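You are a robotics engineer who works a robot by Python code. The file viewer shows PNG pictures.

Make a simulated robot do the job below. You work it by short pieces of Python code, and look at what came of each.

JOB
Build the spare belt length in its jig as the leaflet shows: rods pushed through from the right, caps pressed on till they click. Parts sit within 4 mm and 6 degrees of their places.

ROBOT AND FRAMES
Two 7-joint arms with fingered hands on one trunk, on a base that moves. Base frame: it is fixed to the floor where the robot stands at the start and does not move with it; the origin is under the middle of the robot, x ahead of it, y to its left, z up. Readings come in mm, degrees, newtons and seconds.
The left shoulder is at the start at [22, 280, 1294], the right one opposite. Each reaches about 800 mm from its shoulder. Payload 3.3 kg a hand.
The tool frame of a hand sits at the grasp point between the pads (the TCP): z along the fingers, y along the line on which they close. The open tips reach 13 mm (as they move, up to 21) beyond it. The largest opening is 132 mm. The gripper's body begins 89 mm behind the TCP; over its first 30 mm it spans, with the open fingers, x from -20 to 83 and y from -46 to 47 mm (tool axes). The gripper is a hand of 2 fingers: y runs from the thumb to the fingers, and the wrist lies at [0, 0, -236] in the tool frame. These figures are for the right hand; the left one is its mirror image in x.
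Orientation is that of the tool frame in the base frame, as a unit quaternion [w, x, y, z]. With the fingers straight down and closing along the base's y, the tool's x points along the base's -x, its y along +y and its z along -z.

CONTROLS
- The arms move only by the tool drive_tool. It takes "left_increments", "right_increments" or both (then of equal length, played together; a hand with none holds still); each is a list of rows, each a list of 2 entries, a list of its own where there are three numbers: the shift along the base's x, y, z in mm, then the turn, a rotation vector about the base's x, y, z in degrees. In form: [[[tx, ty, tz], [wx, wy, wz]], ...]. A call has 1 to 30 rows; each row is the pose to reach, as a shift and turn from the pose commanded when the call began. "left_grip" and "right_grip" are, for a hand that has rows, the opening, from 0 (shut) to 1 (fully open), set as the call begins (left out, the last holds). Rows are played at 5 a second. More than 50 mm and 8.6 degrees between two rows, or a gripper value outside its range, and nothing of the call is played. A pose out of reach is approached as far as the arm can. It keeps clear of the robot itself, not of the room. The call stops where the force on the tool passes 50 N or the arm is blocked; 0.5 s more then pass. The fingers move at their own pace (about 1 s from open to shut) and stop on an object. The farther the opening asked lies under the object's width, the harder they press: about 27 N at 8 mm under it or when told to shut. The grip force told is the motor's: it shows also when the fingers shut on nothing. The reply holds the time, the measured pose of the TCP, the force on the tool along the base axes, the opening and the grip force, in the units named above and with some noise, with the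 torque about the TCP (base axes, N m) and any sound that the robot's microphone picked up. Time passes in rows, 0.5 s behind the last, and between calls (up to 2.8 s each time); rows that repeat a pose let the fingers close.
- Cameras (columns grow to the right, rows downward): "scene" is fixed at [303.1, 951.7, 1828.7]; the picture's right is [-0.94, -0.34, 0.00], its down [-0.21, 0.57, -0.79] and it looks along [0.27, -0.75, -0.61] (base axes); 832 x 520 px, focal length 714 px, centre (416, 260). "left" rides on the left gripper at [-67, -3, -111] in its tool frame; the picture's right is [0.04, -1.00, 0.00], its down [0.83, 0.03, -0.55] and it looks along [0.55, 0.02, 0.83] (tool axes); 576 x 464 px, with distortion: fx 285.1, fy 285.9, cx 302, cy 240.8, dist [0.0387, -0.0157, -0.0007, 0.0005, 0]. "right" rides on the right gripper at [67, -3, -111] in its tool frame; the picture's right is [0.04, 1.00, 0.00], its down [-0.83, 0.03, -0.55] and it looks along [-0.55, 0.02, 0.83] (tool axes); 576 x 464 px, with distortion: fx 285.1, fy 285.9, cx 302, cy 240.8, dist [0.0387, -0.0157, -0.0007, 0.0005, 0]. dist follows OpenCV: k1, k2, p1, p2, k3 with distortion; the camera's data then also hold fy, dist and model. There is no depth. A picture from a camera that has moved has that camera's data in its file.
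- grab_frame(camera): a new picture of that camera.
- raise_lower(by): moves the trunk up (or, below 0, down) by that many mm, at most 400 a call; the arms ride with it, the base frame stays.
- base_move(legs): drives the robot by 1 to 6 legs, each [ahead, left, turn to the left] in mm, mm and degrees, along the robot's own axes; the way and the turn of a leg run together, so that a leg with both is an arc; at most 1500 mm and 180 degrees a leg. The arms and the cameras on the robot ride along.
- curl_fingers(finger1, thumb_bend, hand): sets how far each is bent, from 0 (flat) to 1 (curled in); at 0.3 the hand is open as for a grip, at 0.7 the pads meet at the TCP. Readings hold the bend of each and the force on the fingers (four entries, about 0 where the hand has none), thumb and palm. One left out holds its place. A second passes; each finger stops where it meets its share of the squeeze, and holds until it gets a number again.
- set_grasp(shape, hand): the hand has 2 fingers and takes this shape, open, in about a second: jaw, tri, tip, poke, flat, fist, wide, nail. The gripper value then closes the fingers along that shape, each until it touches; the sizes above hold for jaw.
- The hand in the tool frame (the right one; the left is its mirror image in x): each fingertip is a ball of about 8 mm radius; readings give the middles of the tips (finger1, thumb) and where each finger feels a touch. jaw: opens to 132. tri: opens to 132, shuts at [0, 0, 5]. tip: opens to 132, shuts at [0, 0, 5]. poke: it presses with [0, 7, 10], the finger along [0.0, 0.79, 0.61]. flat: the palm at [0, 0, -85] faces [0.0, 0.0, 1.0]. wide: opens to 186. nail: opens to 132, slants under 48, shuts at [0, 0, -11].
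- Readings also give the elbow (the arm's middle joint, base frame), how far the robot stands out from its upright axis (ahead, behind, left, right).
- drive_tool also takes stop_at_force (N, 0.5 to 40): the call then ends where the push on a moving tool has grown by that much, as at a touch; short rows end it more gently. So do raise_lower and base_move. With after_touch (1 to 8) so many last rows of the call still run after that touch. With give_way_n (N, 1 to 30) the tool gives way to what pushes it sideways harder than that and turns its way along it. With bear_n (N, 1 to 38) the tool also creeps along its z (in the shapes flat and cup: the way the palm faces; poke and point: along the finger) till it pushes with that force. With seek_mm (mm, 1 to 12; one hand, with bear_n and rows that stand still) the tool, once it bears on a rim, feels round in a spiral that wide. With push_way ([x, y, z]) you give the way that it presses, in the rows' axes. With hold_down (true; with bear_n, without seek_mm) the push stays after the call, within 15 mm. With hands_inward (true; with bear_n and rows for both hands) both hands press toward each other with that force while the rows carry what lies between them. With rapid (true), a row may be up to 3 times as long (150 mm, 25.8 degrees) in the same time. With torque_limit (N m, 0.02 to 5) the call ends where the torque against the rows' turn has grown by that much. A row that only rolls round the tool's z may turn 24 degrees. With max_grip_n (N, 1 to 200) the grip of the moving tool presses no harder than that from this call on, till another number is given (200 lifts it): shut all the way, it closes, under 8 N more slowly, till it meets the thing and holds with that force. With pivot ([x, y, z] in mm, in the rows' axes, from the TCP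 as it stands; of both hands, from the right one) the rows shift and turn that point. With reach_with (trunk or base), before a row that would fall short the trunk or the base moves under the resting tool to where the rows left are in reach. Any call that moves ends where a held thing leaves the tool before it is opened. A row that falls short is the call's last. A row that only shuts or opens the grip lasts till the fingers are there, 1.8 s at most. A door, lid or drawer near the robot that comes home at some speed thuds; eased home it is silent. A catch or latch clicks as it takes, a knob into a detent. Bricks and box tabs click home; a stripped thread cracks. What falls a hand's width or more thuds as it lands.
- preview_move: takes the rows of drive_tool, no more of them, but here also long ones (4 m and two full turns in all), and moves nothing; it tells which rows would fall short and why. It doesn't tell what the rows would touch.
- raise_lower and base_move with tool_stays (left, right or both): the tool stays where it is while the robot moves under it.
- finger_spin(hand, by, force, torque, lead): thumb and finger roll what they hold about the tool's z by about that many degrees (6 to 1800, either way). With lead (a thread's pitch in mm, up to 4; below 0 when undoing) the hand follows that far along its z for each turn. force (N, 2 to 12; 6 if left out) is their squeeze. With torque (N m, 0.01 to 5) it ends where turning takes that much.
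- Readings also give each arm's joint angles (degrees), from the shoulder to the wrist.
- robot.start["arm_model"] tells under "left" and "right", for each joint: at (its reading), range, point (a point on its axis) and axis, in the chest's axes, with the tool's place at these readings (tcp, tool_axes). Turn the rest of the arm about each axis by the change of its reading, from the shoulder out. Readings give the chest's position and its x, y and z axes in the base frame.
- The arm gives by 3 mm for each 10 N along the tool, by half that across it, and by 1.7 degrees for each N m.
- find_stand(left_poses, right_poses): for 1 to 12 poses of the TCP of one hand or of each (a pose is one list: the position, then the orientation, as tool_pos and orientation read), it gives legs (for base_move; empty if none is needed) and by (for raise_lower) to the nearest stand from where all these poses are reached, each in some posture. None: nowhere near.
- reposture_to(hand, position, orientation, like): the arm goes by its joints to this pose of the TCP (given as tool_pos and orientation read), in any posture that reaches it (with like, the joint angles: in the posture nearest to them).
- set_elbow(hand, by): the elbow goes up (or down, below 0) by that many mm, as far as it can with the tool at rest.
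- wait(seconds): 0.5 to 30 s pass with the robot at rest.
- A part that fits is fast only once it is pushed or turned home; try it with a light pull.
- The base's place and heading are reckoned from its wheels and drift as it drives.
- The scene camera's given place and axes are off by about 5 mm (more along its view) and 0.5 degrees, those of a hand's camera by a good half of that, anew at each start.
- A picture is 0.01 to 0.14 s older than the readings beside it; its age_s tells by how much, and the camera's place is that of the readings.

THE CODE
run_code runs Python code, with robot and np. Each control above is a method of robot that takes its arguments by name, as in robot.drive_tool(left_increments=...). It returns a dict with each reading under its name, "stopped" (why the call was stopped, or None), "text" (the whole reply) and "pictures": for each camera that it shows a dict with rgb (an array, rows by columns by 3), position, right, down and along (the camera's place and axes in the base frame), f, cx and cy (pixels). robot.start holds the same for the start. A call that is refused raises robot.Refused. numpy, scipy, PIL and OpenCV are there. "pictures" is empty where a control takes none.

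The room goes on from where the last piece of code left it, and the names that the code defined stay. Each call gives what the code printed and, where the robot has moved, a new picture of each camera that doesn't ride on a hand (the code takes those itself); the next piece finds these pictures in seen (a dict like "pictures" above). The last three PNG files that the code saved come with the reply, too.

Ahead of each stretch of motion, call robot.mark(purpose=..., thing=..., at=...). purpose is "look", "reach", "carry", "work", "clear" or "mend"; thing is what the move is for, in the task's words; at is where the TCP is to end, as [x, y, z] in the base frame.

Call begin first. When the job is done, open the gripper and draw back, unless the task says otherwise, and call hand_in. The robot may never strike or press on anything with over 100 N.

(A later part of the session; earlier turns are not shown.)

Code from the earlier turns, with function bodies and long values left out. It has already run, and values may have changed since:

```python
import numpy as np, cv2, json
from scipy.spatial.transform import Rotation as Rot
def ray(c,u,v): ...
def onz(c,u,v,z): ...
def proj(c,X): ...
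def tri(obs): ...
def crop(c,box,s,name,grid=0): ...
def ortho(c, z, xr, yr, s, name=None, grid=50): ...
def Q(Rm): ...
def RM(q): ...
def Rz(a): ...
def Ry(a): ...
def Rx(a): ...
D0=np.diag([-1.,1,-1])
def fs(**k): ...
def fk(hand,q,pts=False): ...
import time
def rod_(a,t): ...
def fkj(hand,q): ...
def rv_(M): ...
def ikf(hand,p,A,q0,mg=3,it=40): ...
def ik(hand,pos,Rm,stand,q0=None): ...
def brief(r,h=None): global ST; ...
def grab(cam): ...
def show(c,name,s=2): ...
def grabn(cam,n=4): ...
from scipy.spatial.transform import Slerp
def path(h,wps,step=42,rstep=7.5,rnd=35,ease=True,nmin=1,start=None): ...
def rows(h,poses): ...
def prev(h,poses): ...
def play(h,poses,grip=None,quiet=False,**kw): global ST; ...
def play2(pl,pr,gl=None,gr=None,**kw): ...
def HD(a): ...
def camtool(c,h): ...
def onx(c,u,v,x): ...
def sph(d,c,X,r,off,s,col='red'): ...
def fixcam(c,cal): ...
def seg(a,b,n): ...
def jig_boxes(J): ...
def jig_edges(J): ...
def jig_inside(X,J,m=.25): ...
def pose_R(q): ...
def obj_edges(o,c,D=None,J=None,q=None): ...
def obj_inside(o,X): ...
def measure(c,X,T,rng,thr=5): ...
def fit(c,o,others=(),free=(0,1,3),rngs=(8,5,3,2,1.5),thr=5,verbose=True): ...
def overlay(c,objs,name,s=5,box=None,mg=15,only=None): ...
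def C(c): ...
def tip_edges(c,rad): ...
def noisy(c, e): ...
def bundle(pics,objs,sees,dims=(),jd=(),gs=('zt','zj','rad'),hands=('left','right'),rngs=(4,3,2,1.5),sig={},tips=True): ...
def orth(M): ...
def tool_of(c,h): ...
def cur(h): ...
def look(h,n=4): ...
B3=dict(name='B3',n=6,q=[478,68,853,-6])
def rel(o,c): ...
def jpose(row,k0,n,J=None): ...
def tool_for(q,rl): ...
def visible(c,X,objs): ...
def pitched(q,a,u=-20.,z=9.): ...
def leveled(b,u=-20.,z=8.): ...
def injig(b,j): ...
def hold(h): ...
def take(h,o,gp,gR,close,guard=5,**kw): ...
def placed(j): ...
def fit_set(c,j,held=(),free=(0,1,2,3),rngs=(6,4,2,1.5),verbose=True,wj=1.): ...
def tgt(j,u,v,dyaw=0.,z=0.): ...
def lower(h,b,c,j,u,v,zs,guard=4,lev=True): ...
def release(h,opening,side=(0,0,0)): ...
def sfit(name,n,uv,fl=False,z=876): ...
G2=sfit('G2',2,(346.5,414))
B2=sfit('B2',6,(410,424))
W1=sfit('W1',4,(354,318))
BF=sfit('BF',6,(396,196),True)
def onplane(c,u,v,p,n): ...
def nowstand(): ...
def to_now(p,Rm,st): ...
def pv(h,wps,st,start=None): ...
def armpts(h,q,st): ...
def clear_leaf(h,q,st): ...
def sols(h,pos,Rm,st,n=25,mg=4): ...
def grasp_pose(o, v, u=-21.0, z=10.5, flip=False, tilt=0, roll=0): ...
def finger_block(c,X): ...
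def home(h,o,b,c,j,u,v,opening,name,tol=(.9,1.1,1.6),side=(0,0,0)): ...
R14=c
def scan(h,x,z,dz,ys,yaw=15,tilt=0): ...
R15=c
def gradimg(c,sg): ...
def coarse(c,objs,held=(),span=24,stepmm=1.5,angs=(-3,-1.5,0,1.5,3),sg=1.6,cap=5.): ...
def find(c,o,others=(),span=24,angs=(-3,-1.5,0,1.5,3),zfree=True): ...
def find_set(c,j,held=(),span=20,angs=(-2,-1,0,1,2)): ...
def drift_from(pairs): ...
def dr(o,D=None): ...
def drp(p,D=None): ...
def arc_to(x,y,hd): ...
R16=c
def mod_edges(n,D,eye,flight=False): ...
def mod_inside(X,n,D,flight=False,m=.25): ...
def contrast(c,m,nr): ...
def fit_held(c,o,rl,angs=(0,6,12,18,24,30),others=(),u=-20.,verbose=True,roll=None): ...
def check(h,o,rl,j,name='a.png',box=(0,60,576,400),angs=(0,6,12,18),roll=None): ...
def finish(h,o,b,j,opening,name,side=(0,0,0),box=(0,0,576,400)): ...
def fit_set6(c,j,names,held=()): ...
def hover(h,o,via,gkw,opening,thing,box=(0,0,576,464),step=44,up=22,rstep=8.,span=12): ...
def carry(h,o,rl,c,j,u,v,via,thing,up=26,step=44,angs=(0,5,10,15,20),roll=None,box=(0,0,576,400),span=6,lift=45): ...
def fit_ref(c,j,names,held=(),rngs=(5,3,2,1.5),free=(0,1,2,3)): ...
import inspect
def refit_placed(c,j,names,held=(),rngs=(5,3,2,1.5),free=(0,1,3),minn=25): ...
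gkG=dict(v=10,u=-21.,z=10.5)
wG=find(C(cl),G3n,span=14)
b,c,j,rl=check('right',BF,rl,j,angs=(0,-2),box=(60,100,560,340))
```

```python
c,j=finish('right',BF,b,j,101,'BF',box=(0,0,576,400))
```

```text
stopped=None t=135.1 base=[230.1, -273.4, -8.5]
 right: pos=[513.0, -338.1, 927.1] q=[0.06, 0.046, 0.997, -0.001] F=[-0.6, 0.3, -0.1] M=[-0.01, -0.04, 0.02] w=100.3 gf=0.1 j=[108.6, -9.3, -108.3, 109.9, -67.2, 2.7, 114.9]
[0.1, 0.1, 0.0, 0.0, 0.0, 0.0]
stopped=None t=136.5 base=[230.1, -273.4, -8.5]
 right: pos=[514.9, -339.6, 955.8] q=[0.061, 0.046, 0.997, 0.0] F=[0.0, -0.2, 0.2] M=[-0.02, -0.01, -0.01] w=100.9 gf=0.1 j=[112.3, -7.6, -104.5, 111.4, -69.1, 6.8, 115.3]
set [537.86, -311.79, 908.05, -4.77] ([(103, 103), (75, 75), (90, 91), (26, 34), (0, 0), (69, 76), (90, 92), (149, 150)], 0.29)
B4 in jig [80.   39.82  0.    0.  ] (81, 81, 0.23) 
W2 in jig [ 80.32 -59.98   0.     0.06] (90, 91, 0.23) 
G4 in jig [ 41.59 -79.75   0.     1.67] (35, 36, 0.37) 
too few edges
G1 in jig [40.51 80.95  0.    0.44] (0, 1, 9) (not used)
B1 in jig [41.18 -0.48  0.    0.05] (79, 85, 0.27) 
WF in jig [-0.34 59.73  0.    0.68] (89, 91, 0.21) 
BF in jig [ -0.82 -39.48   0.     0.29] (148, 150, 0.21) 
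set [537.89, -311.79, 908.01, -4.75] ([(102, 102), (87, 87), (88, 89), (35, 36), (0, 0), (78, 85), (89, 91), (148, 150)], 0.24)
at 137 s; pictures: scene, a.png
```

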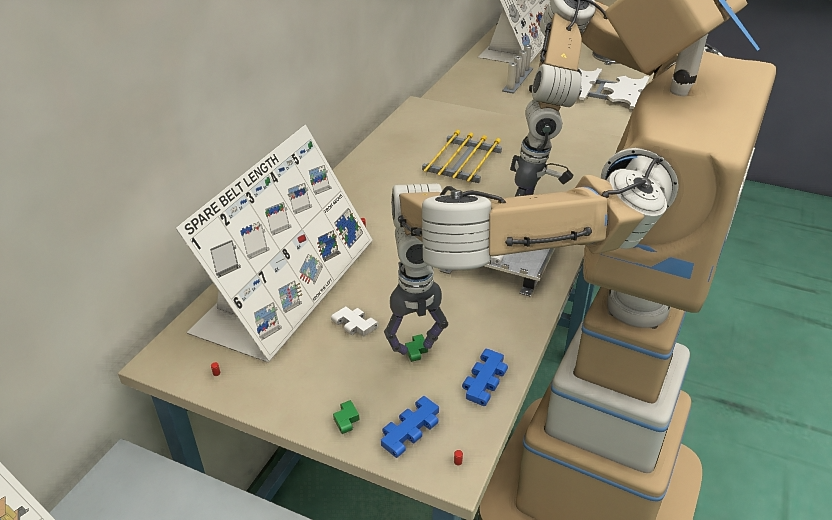

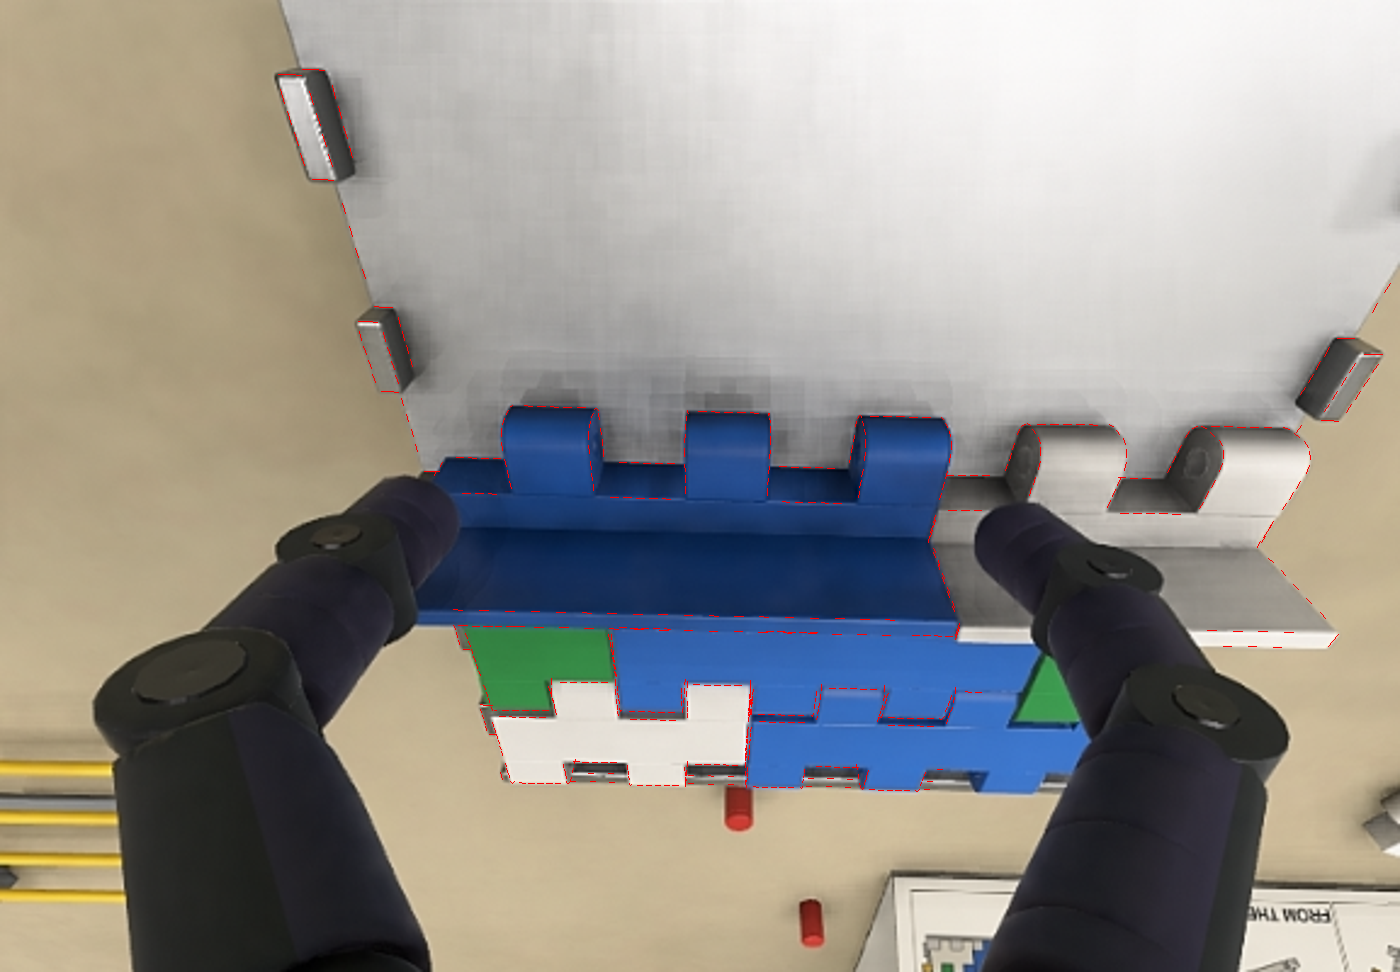

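```python
for h in ('right',):
    m=robot.start['arm_model'][h]
    print(m.keys() if isinstance(m,dict) else type(m))
    print(json.dumps(m)[:2500])
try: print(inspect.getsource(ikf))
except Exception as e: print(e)
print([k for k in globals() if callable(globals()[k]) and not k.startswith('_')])
show(R15,'a.png',2);show(R16,'b.png',2);show(R14,'c.png',2)
```

```text
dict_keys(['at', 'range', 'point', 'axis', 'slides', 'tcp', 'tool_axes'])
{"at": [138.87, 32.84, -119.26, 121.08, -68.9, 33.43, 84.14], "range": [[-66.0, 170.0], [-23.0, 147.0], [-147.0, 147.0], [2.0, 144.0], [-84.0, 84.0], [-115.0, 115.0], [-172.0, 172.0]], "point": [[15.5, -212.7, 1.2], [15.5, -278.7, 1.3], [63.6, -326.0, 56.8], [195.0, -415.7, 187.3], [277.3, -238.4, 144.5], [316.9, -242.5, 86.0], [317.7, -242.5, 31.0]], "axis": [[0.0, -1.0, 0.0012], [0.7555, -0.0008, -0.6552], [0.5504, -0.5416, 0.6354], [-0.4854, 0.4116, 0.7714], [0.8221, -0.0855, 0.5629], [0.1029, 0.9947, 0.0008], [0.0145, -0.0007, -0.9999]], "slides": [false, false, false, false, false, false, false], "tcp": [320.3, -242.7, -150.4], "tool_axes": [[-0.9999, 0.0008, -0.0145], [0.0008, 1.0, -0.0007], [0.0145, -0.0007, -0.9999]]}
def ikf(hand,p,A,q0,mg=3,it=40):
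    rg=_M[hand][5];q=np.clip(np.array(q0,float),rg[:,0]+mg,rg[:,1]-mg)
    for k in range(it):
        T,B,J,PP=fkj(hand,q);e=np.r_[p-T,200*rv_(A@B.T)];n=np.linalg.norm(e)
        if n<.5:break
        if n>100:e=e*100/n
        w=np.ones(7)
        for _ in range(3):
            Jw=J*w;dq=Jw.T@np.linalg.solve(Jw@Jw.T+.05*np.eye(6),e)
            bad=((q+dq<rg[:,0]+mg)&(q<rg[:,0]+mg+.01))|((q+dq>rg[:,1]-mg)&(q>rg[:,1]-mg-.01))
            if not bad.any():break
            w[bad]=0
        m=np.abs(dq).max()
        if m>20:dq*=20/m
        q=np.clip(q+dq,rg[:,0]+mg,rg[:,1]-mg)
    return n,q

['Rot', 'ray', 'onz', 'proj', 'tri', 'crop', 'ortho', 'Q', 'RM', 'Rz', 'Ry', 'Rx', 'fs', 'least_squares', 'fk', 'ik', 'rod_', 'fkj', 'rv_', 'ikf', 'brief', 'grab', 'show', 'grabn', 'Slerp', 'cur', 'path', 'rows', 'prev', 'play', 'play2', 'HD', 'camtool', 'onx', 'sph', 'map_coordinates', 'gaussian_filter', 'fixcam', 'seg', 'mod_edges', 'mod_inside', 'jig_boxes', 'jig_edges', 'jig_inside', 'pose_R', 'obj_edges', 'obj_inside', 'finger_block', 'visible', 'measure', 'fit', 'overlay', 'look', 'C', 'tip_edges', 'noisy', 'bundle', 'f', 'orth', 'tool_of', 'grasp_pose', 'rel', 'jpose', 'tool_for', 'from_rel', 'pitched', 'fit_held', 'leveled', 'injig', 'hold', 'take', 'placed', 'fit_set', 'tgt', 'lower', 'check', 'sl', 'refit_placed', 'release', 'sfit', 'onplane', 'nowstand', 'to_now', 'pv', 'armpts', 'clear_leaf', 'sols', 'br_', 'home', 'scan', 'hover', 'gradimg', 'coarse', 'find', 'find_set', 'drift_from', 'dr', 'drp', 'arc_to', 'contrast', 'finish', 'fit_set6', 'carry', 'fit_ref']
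at 137 s; pictures: a.png, b.png, c.png
```

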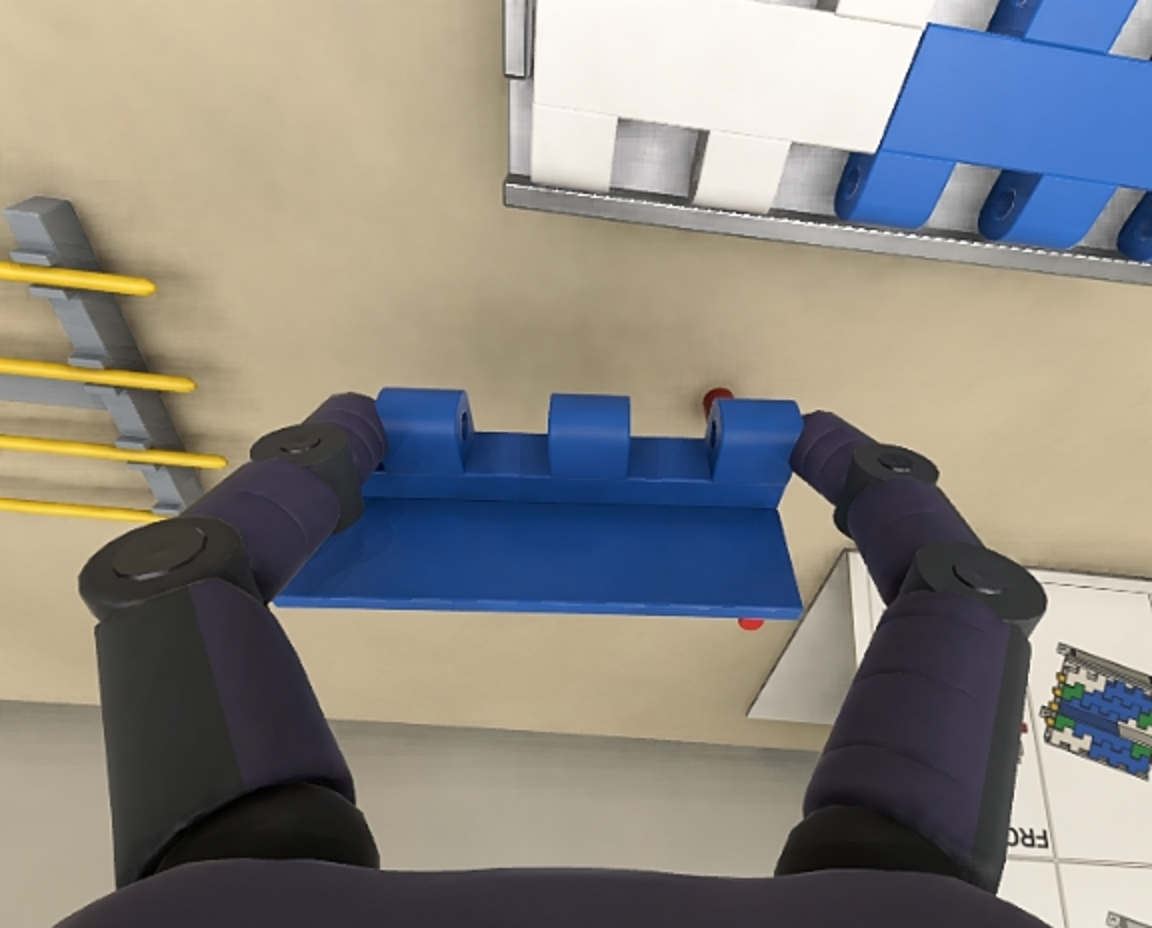

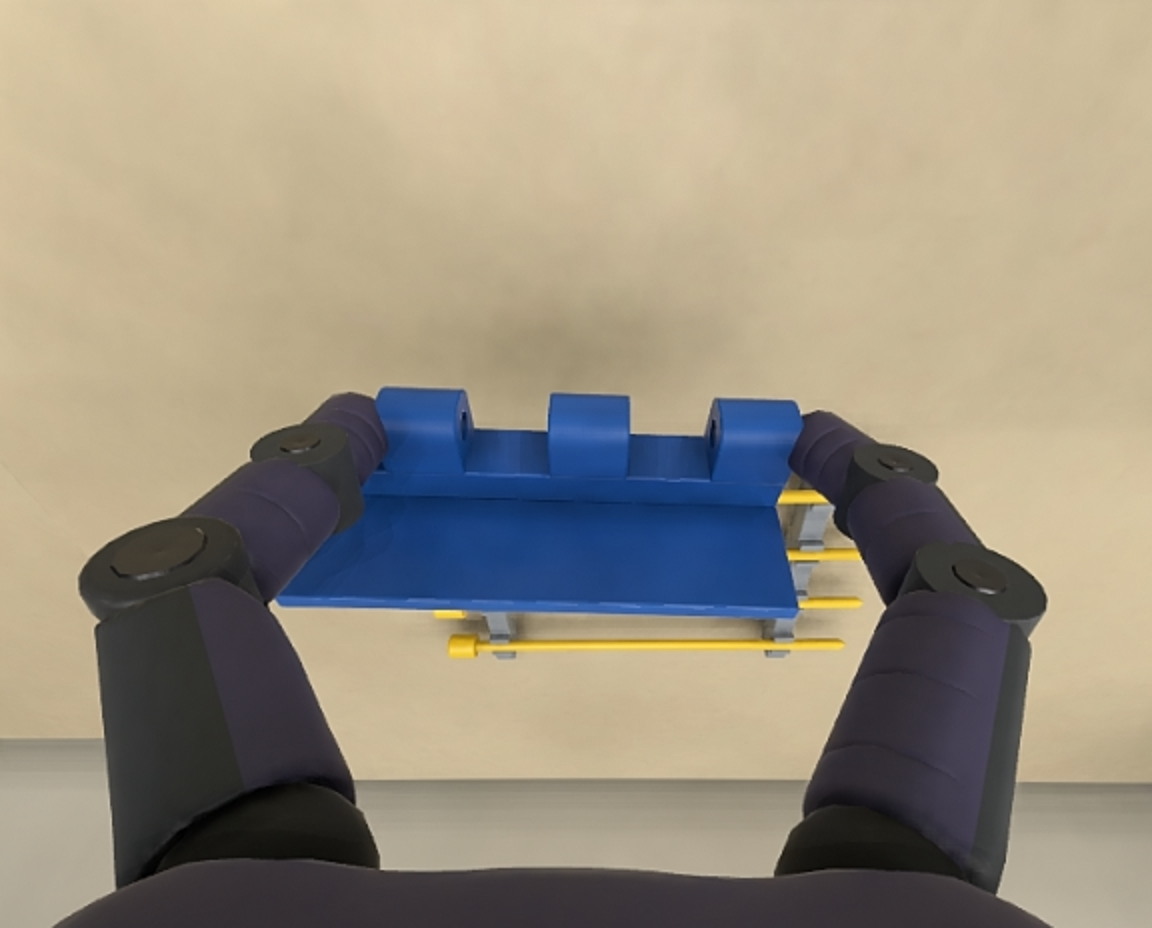

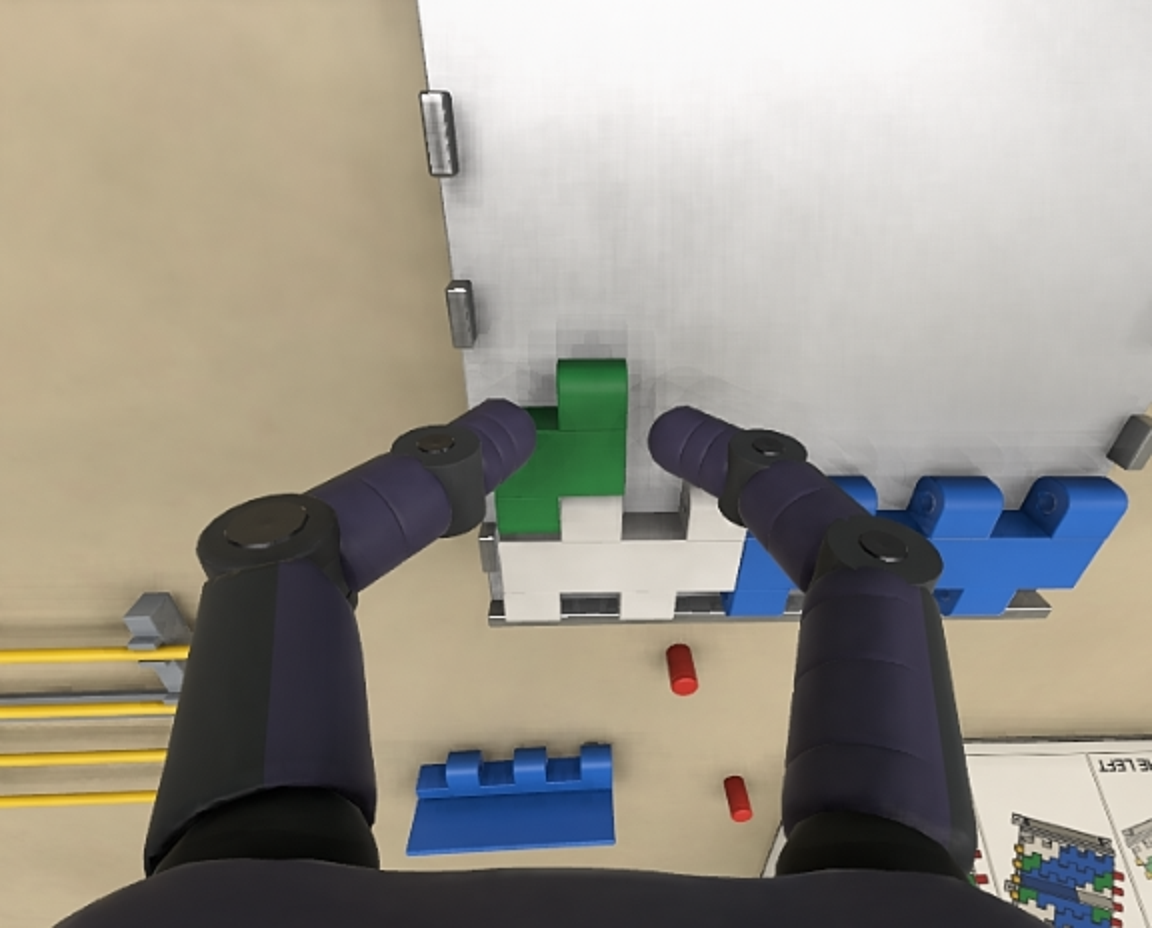

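```python
def jp(u,v,z=0.,jj=None):
    jj=j if jj is None else jj
    return np.array(jj['q'][:3])+Rz(jj['q'][3])@[u,v,z]
def RT(yaw,t,flip=False,lean=0):
    # fingers close across the rod; t>0: fingers point towards +v (wrist to the right); lean>0: wrist towards -u
    return Rz(yaw)@Rx(t)@Ry(-lean)@Rz(-90 if flip else 90)@D0
print(RT(0,30)[:,2],RT(0,30)[:,0])
res=[]
t0=time.time()
for flip in (False,True):
  for t in (-15,0,20,40):
    best=[]
    for st in [(x,y,hd,dz) for x in (230,) for y in (-270,-330,-390,-450) for hd in (-10,0,10,20) for dz in (-60,)]:
        Rm=RT(-5,t,flip);errs=[];j7=[]
        q0=[110,20,-115,100,-65,10,-20 if flip else 160]
        for p in [(690,-700,890),(810,-700,890),jp(60,-235,13),jp(60,-112,13),jp(-60,-235,13),jp(-60,-112,13)]:
            e,q=ik('right',np.array(p,float),Rm,st,q0);errs.append(e);j7.append(int(q[6]))
        best.append((sum(errs),st,errs,j7))
    best.sort(key=lambda a:a[0]);print(flip,t,sum(b_[0]<6 for b_ in best),best[0],best[1])
print(time.time()-t0)
```

```text
[ 0.    0.5  -0.87] [-0.   -0.87 -0.5 ]
False -15 1 (np.float64(0.5), (230, -450, 20, -60), [np.float64(0.4), np.float64(0.0), np.float64(0.0), np.float64(0.0), np.float64(0.0), np.float64(0.1)], [-2, -31, 35, 33, 64, 53]) (np.float64(12.799999999999999), (230, -390, 10, -60), [np.float64(0.0), np.float64(12.1), np.float64(0.1), np.float64(0.1), np.float64(0.4), np.float64(0.1)], [-16, -57, 23, 26, 52, 47])
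False 0 1 (np.float64(0.4), (230, -450, 10, -60), [np.float64(0.0), np.float64(0.4), np.float64(0.0), np.float64(0.0), np.float64(0.0), np.float64(0.0)], [-13, -40, 23, 28, 52, 49]) (np.float64(18.0), (230, -450, 20, -60), [np.float64(0.0), np.float64(0.0), np.float64(0.4), np.float64(0.1), np.float64(17.5), np.float64(0.0)], [-12, -29, 31, 35, 60, 59])
False 20 0 (np.float64(21.1), (230, -450, 0, -60), [np.float64(0.4), np.float64(20.1), np.float64(0.0), np.float64(0.5), np.float64(0.1), np.float64(0.0)], [-23, -37, 4, 17, 24, 35]) (np.float64(26.2), (230, -450, 10, -60), [np.float64(0.0), np.float64(0.2), np.float64(0.0), np.float64(0.0), np.float64(25.6), np.float64(0.4)], [-25, -29, 8, 22, 27, 45])
False 40 0 (np.float64(19.400000000000002), (230, -450, 0, -60), [np.float64(0.0), np.float64(18.1), np.float64(0.2), np.float64(0.0), np.float64(1.0), np.float64(0.1)], [-28, -16, -14, 1, -12, 8]) (np.float64(29.0), (230, -450, 10, -60), [np.float64(0.1), np.float64(0.1), np.float64(0.3), np.float64(0.0), np.float64(28.5), np.float64(0.0)], [-35, -19, -15, 2, -20, 14])
True -15 1 (np.float64(4.6), (230, -450, 20, -60), [np.float64(4.4), np.float64(0.1), np.float64(0.0), np.float64(0.0), np.float64(0.0), np.float64(0.1)], [169, 136, -144, -146, -115, -126]) (np.float64(13.0), (230, -390, 20, -60), [np.float64(0.0), np.float64(0.1), np.float64(0.0), np.float64(0.0), np.float64(12.9), np.float64(0.0)], [163, 132, -147, -146, -118, -121])
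True 0 1 (np.float64(0.5), (230, -450, 10, -60), [np.float64(0.0), np.float64(0.5), np.float64(0.0), np.float64(0.0), np.float64(0.0), np.float64(0.0)], [154, 129, -156, -151, -127, -130]) (np.float64(17.6), (230, -390, 10, -60), [np.float64(0.0), np.float64(0.2), np.float64(0.1), np.float64(0.0), np.float64(17.3), np.float64(0.0)], [146, 123, -163, -153, -137, -129])
True 20 0 (np.float64(23.900000000000002), (230, -450, 0, -60), [np.float64(0.1), np.float64(20.4), np.float64(2.8), np.float64(0.5), np.float64(0.1), np.float64(0.0)], [135, 144, -169, -162, -155, -144]) (np.float64(26.599999999999998), (230, -450, 10, -60), [np.float64(0.0), np.float64(0.2), np.float64(0.5), np.float64(0.0), np.float64(25.5), np.float64(0.4)], [142, 120, -169, -157, -152, -134])
True 40 0 (np.float64(22.099999999999998), (230, -450, 0, -60), [np.float64(0.0), np.float64(19.5), np.float64(0.0), np.float64(1.0), np.float64(1.2), np.float64(0.4)], [124, 163, 158, -169, 168, -169]) (np.float64(29.0), (230, -450, 10, -60), [np.float64(0.1), np.float64(0.2), np.float64(0.1), np.float64(0.2), np.float64(28.4), np.float64(0.0)], [131, -156, 162, 169, 159, -165])
35.141485929489136
at 137 s; pictures: none, as the robot has not moved
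```

```python
def gj(u,v,gv,**k):
    return grasp_pose(dict(q=tgt(j,u,v)),v=gv,**k)
picks=[grasp_pose(dr(G2),v=10),grasp_pose(dr(B2),v=10),grasp_pose(dr(B3),v=10),grasp_pose(dr(W1),v=10)]
W1f=dict(W1,q=W1['q']+[0,0,0,-180]);picks.append(grasp_pose(dr(W1f),v=10))
places=[gj(-40,80,10),gj(-40,-80,10),gj(-40,0,10),gj(-80,40,10),gj(-80,-60,10)]
out=[];t0=time.time()
for st in [(x,y,hd,dz) for x in (150,170,190) for y in (-290,-315,-340) for hd in (-10,-14,-18,-22) for dz in (-60,)]:
    errs=[]
    for (p,Rm),up in [(a,u_) for a in picks[:4] for u_ in (0,60)]+[(a,u_) for a in places for u_ in (0,50)]:
        e,q=ikf('left',*( (lambda Cc:(Cc.T@(p+[0,0,up]-(np.array([st[0],st[1],0])+Cc@np.array([3.4,0.9,1294.3+st[3]]))),Cc.T@Rm))(Rz(st[2]))),[105,20,-115,100,-65,15,-90],mg=4)
        errs.append(round(e))
    out.append((sum(errs),st,errs))
out.sort(key=lambda a:a[0])
for o_ in out[:10]:print(o_)
print(time.time()-t0)
```

```text
(266, (190, -290, -18, -60), [100, 102, 0, 0, 13, 51, 0, 0, 0, 0, 0, 0, 0, 0, 0, 0, 0, 0])
(266, (190, -290, -22, -60), [103, 109, 0, 0, 19, 35, 0, 0, 0, 0, 0, 0, 0, 0, 0, 0, 0, 0])
(278, (150, -290, -22, -60), [109, 112, 0, 0, 0, 57, 0, 0, 0, 0, 0, 0, 0, 0, 0, 0, 0, 0])
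(282, (170, -290, -10, -60), [106, 102, 36, 37, 0, 1, 0, 0, 0, 0, 0, 0, 0, 0, 0, 0, 0, 0])
(284, (190, -290, -10, -60), [100, 98, 35, 39, 0, 12, 0, 0, 0, 0, 0, 0, 0, 0, 0, 0, 0, 0])
(288, (170, -290, -22, -60), [106, 109, 0, 0, 10, 63, 0, 0, 0, 0, 0, 0, 0, 0, 0, 0, 0, 0])
(289, (190, -315, -22, -60), [115, 121, 0, 0, 9, 24, 0, 0, 2, 8, 0, 0, 0, 0, 2, 8, 0, 0])
(294, (190, -315, -18, -60), [112, 114, 0, 0, 4, 64, 0, 0, 0, 0, 0, 0, 0, 0, 0, 0, 0, 0])
(301, (150, -290, -10, -60), [112, 105, 37, 38, 0, 0, 5, 4, 0, 0, 0, 0, 0, 0, 0, 0, 0, 0])
(314, (150, -290, -14, -60), [108, 107, 41, 46, 0, 12, 0, 0, 0, 0, 0, 0, 0, 0, 0, 0, 0, 0])
9.210361242294312
at 137 s; pictures: none, as the robot has not moved
```

```python
def ikq(h,p,Rm,st,q0,mg=4):
    Cc=Rz(st[2]);return ikf(h,Cc.T@(np.array(p,float)-(np.array([st[0],st[1],0])+Cc@np.array([3.4,0.9,1294.3+st[3]]))),Cc.T@Rm,q0,mg=mg)
def half(o):return dict(o,q=np.array(o['q'],float)+[0,0,0,180 if o['q'][3]<0 else -180])
out=[];t0=time.time()
for st in [(x,y,hd,dz) for x in (150,170,190) for y in (-270,-290,-310) for hd in (-10,-14,-18,-22) for dz in (-60,)]:
    errs=[];info=[]
    for o in (G2,B2,B3,W1):
        opts=[]
        for k,oo in enumerate((o,half(o))):
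            p,Rm=grasp_pose(dr(oo),v=10);bb=min([ikq('left',p,Rm,st,[105,50,-120,100,-65,5,s]) for s in (-120,0,100)],key=lambda a:a[0])
            e2,q2=ikq('left',p+[0,0,70],Rm,st,bb[1]);opts.append((round(bb[0]+e2),k,int(bb[1][6])))
        errs.append(min(opts)[0]);info.append(opts)
    for (p,Rm),up in [(a,u_) for a in places for u_ in (0,50)]:
        errs.append(round(ikq('left',p+[0,0,up],Rm,st,[105,20,-115,100,-65,15,-90])[0]))
    out.append((sum(errs),st,errs,info))
out.sort(key=lambda a:a[0])
for o_ in out[:14]:print(o_)
print(time.time()-t0)
```

```text
(0, (150, -270, -14, -60), [0, 0, 0, 0, 0, 0, 0, 0, 0, 0, 0, 0, 0, 0], [[(0, 0, 138), (0, 1, -22)], [(28, 0, 168), (0, 1, 4)], [(5, 0, -121), (0, 1, 61)], [(0, 0, -70), (43, 1, 93)]])
(0, (150, -290, -14, -60), [0, 0, 0, 0, 0, 0, 0, 0, 0, 0, 0, 0, 0, 0], [[(1, 0, 137), (0, 1, -32)], [(10, 0, 168), (0, 1, 0)], [(16, 0, -127), (0, 1, 55)], [(0, 0, -72), (45, 1, 90)]])
(0, (170, -290, -10, -60), [0, 0, 0, 0, 0, 0, 0, 0, 0, 0, 0, 0, 0, 0], [[(1, 0, 136), (0, 1, -24)], [(16, 0, 168), (0, 1, 2)], [(2, 0, -125), (0, 1, 58)], [(0, 0, -71), (45, 1, 106)]])
(1, (150, -310, -22, -60), [1, 0, 0, 0, 0, 0, 0, 0, 0, 0, 0, 0, 0, 0], [[(1, 0, 132), (1, 1, -36)], [(0, 0, -167), (0, 1, -11)], [(9, 0, -135), (0, 1, 50)], [(0, 0, -68), (1, 1, 85)]])
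(1, (170, -310, -10, -60), [1, 0, 0, 0, 0, 0, 0, 0, 0, 0, 0, 0, 0, 0], [[(7, 0, 138), (1, 1, -30)], [(11, 0, 167), (0, 1, -6)], [(13, 0, -131), (0, 1, 52)], [(0, 0, -73), (48, 1, 104)]])
(1, (170, -310, -18, -60), [0, 0, 1, 0, 0, 0, 0, 0, 0, 0, 0, 0, 0, 0], [[(0, 0, 133), (0, 1, -34)], [(1, 0, 163), (0, 1, -8)], [(13, 0, -133), (1, 1, 52)], [(0, 0, -70), (0, 1, 90)]])
(1, (190, -290, -10, -60), [0, 0, 0, 1, 0, 0, 0, 0, 0, 0, 0, 0, 0, 0], [[(0, 0, 138), (0, 1, -28)], [(21, 0, 168), (0, 1, 2)], [(14, 0, -123), (0, 1, 60)], [(1, 0, -80), (7, 1, 96)]])
(1, (190, -310, -10, -60), [0, 1, 0, 0, 0, 0, 0, 0, 0, 0, 0, 0, 0, 0], [[(0, 0, 133), (1, 1, -32)], [(25, 0, 167), (1, 1, -5)], [(21, 0, -130), (0, 1, 54)], [(0, 0, -66), (9, 1, 94)]])
(2, (150, -290, -22, -60), [0, 0, 2, 0, 0, 0, 0, 0, 0, 0, 0, 0, 0, 0], [[(0, 0, 136), (0, 1, -32)], [(0, 0, -167), (0, 1, -6)], [(16, 0, -128), (2, 1, 56)], [(0, 0, -78), (0, 1, 92)]])
(3, (150, -310, -14, -60), [2, 1, 0, 0, 0, 0, 0, 0, 0, 0, 0, 0, 0, 0], [[(11, 0, 138), (2, 1, -34)], [(24, 0, 165), (1, 1, -6)], [(0, 0, -133), (0, 1, 51)], [(0, 0, -74), (47, 1, 88)]])
(3, (150, -310, -18, -60), [0, 0, 3, 0, 0, 0, 0, 0, 0, 0, 0, 0, 0, 0], [[(2, 0, 134), (0, 1, -31)], [(0, 0, 162), (29, 1, -8)], [(3, 0, -134), (22, 1, 50)], [(0, 0, -69), (14, 1, 91)]])
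(7, (170, -310, -14, -60), [0, 2, 4, 1, 0, 0, 0, 0, 0, 0, 0, 0, 0, 0], [[(1, 0, 133), (0, 1, -34)], [(2, 0, 165), (15, 1, -5)], [(5, 0, -131), (4, 1, 52)], [(1, 0, -83), (11, 1, 93)]])
(8, (170, -310, -22, -60), [0, 0, 8, 0, 0, 0, 0, 0, 0, 0, 0, 0, 0, 0], [[(1, 0, 133), (0, 1, -32)], [(0, 0, -167), (0, 1, -9)], [(21, 0, -136), (8, 1, 52)], [(0, 0, -69), (1, 1, 93)]])
(9, (170, -270, -14, -60), [0, 8, 0, 1, 0, 0, 0, 0, 0, 0, 0, 0, 0, 0], [[(0, 0, 142), (0, 1, -20)], [(35, 0, 168), (8, 1, 4)], [(18, 0, -118), (0, 1, 64)], [(1, 0, -79), (7, 1, 98)]])
20.09206461906433
at 137 s; pictures: none, as the robot has not moved
```

```python
S3b=(168,-292,-8.5,nowstand()[3]);print(nowstand())
def up_(pr_,z):return (pr_[0]+[0,0,z],pr_[1])
pk={n:grasp_pose(dr(o),v=10) for n,o in dict(G2=half(G2),B2=half(B2),B3=B3,B3h=half(B3),W1=W1).items()}
print('G3 place',pv('left',[up_(places[0],50),places[0]],S3b))
for n,a,bb in (('G2',0,1),('B3',1,2),('B3h',1,2),('B2',2,3),('W1',3,4)):
    print(n,pv('left',[up_(places[a],50),up_(pk[n],90),pk[n],up_(pk[n],90),up_(places[bb],50),places[bb]],S3b))
gp,gR=grasp_pose(wG,**gkG)
cl=look('left');wG=find(C(cl),wG,span=6);gp,gR=grasp_pose(wG,**gkG);print(gp-cur('left')[0])
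robot.mark(purpose='reach',thing='green edge module',at=gp.tolist())
b,c,rl=take('left',wG,gp,gR,7)
overlay(C(c),[b],'a.png',box=(100,50,476,350))
```

```text
(230.1, -273.4, -8.5, -58.09999999999991)
G3 place every row is in reach
G2 left hand would fall short: row 2, 3, 4, 5, 6 (row 2: joint 3, 7 at its end (1 is at the shoulder); short by 306.0 mm and 141.0 degrees; the last pose is in reach with the trunk moved by -400.0 mm; with reach_with the robot looks for a place from which the rows are in reach)
B3 left hand would fall short: row 1, 2 (row 1: the arm would meet the other arm; short by 82.0 mm and 9.0 degrees; another posture of the arm reaches the last pose; with reach_with the robot looks for a place from which the rows are in reach)
B3h left hand would fall short: row 1, 2, 3, 4, 5 (row 1: the arm would meet the other arm; short by 82.0 mm and 9.0 degrees; another posture of the arm reaches the last pose; with reach_with the robot looks for a place from which the rows are in reach)
B2 left hand would fall short: row 2, 3, 4, 5 (row 2: joint 3, 7 at its end (1 is at the shoulder); short by 287.0 mm and 114.0 degrees; another posture of the arm reaches the last pose; with reach_with the robot looks for a place from which the rows are in reach)
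W1 left hand would fall short: row 5, 6 (row 5: the arm would meet the other arm; short by 76.0 mm and 12.0 degrees; the last pose is in reach with the trunk moved by -350.0 mm; with reach_with the robot looks for a place from which the rows are in reach)
G3 [616.46, 36.25, 858.5, -51.92] edges/vis/med (73, 73, 0.23)
[  0.82   0.   -23.86]
stopped=None t=137.9 base=[230.1, -273.4, -8.5]
 left: pos=[614.2, 56.7, 873.3] q=[0.0, 0.439, 0.898, -0.001] F=[-0.1, 0.6, 0.4] M=[0.03, 0.01, 0.0] w=30.4 gf=0.0 j=[108.4, 55.9, -129.4, 113.2, -63.5, -0.6, -169.8]
stopped=None t=138.6 base=[230.1, -273.4, -8.5]
 left: pos=[614.2, 56.7, 873.2] q=[0.0, 0.439, 0.898, -0.001] F=[0.1, -0.6, 0.8] M=[0.0, -0.02, 0.01] w=19.7 gf=26.5 j=[108.4, 56.0, -129.4, 113.2, -63.4, -0.6, -169.8]
[26.4, 0.1, 0.1, 0.0, 23.7, 0.1] [[0.2, 12.7, 3.2], [-0.2, -13.7, 3.3]]
G3 [618.48, 34.51, 861.14, -50.43] edges/vis/med (64, 68, 0.34)
in hand [-19.93  -9.97  13.14]
at 139 s; pictures: scene, a.png
```

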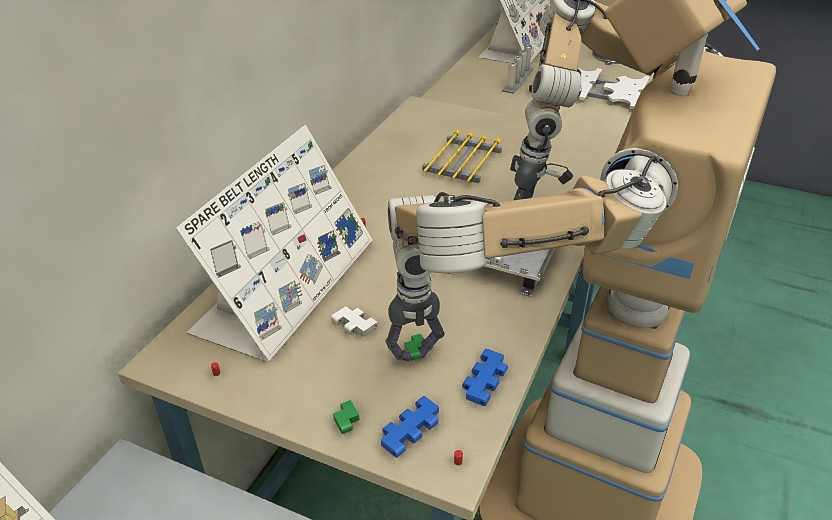

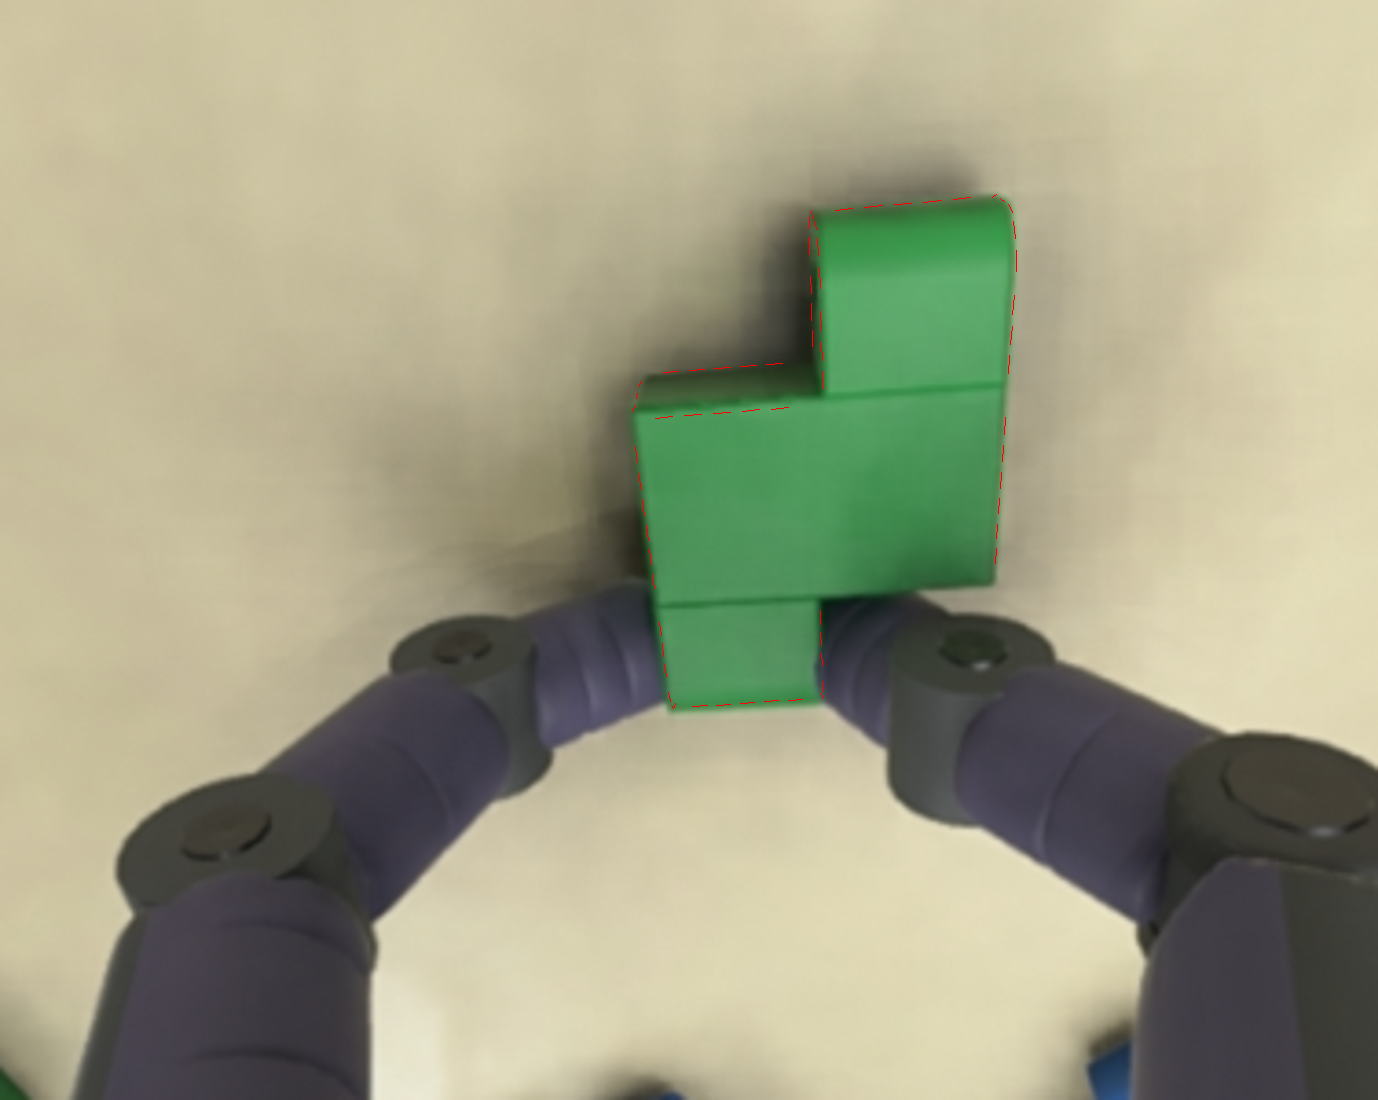

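```python
G3n=wG
b=fit_held(c,G3n,rl,angs=(0,3,6),roll=0.);rl=rel(b,c)
p0,R0_=cur('right');RW=RT(-18.5,0)
sl=Slerp([0,1],Rot.from_matrix([R0_,RW]))
pr=path('right',[(p0+[-3,-15,42],R0_),(np.array([555,-520,1002.]),sl(.6).as_matrix()),(np.array([620,-650,1000.]),RW)],rnd=35,step=44)
p0,R0_=cur('left')
tp,tR=tool_for(tgt(j,-40,80.5),rel(leveled(b),c));sl=Slerp([0,1],Rot.from_matrix([R0_,tR]))
# the step back will take the hand 62 back and 18 right
pl=path('left',[(p0+[0,0,45],R0_),(np.array([598,-20,975.]),sl(.4).as_matrix()),(np.array([tp[0]+62,tp[1]+18+45,982.]),tR)],rnd=35,step=36)
print(len(pl),len(pr));print(prev('right',pr).split('\n')[0]);print(robot.preview_move(left_increments=rows('left',pl+[pl[-1]]*max(0,len(pr)-len(pl))),right_increments=rows('right',pr+[pr[-1]]*max(0,len(pl)-len(pr))))['text'].split('\n')[0]);print(tp)
```

```text
held [618.1, 34.83, 861.21, -50.45, 0.0, 3.26] (66, 68, 0.31)
9 13
every row is in reach
every row is in reach
[ 486.01 -215.97  919.91]
at 139 s; pictures: scene
```

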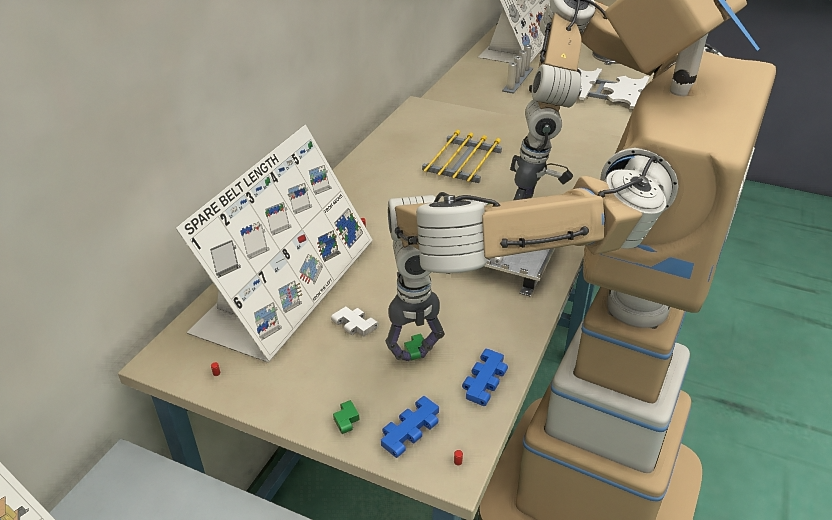

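```python
robot.mark(purpose='carry',thing='green edge module',at=tp.tolist())
play2(pl,pr,gr=24/132)
RR1=look('right')
leg=arc_to(168,-292,-8.5);print(leg)
r=robot.base_move(legs=[leg]);brief(r)
c=look('left');b=fit_held(c,G3n,rl,angs=(0,5,10),roll=0.);rl=rel(b,c);jold=dict(j);j=find_set(C(c),j,[b],span=14,angs=(-1,0,1));print('in jig',injig(leveled(b),j))
overlay(C(c),[b,j]+placed(j),'a.png',box=(0,0,576,464))
RR2=look('right');show(RR1,'b.png',2)
```

```text
stopped=None t=142.3 base=[230.1, -273.4, -8.5]
 left: pos=[548.2, -149.5, 980.4] q=[0.001, 0.058, 0.998, -0.001] F=[0.2, 1.4, 0.1] M=[-0.01, 0.01, -0.02] w=19.7 gf=27.2 j=[117.1, 21.8, -109.1, 128.1, -68.0, 13.4, -73.1]
 right: pos=[618.7, -643.8, 999.9] q=[0.0, -0.582, 0.813, 0.002] F=[0.2, -0.3, -0.3] M=[-0.01, 0.03, 0.05] w=24.1 gf=0.0 j=[122.0, 30.2, -129.1, 89.4, -68.0, 26.8, -24.6]
[-58.7, -27.6, 0.0]
stopped=None t=144.0 base=[164.9, -294.3, -8.6]
 left: pos=[483.5, -170.1, 979.9] q=[0.001, 0.057, 0.998, -0.001] F=[0.1, 0.4, -0.9] M=[-0.02, 0.02, -0.01] w=19.7 gf=26.8 j=[117.2, 21.8, -109.1, 128.0, -68.1, 13.5, -73.2]
 right: pos=[555.4, -662.4, 1000.3] q=[-0.001, -0.582, 0.813, 0.002] F=[-0.6, -0.4, 0.2] M=[-0.01, 0.01, 0.01] w=24.3 gf=0.1 j=[121.9, 30.2, -129.1, 89.3, -68.0, 26.8, -24.7]
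held [503.51, -181.94, 966.7, -5.04, 0.0, 2.81] (68, 68, 0.28)
set [538.29, -312.18, 909.14, -5.12] ([(62, 62), (0, 0), (0, 0), (0, 0), (9, 10), (0, 0), (113, 116), (28, 29)], 0.36)
in jig [-45.86 126.62  58.53   0.08   0.     0.  ]
at 144 s; pictures: scene, a.png, b.png
```

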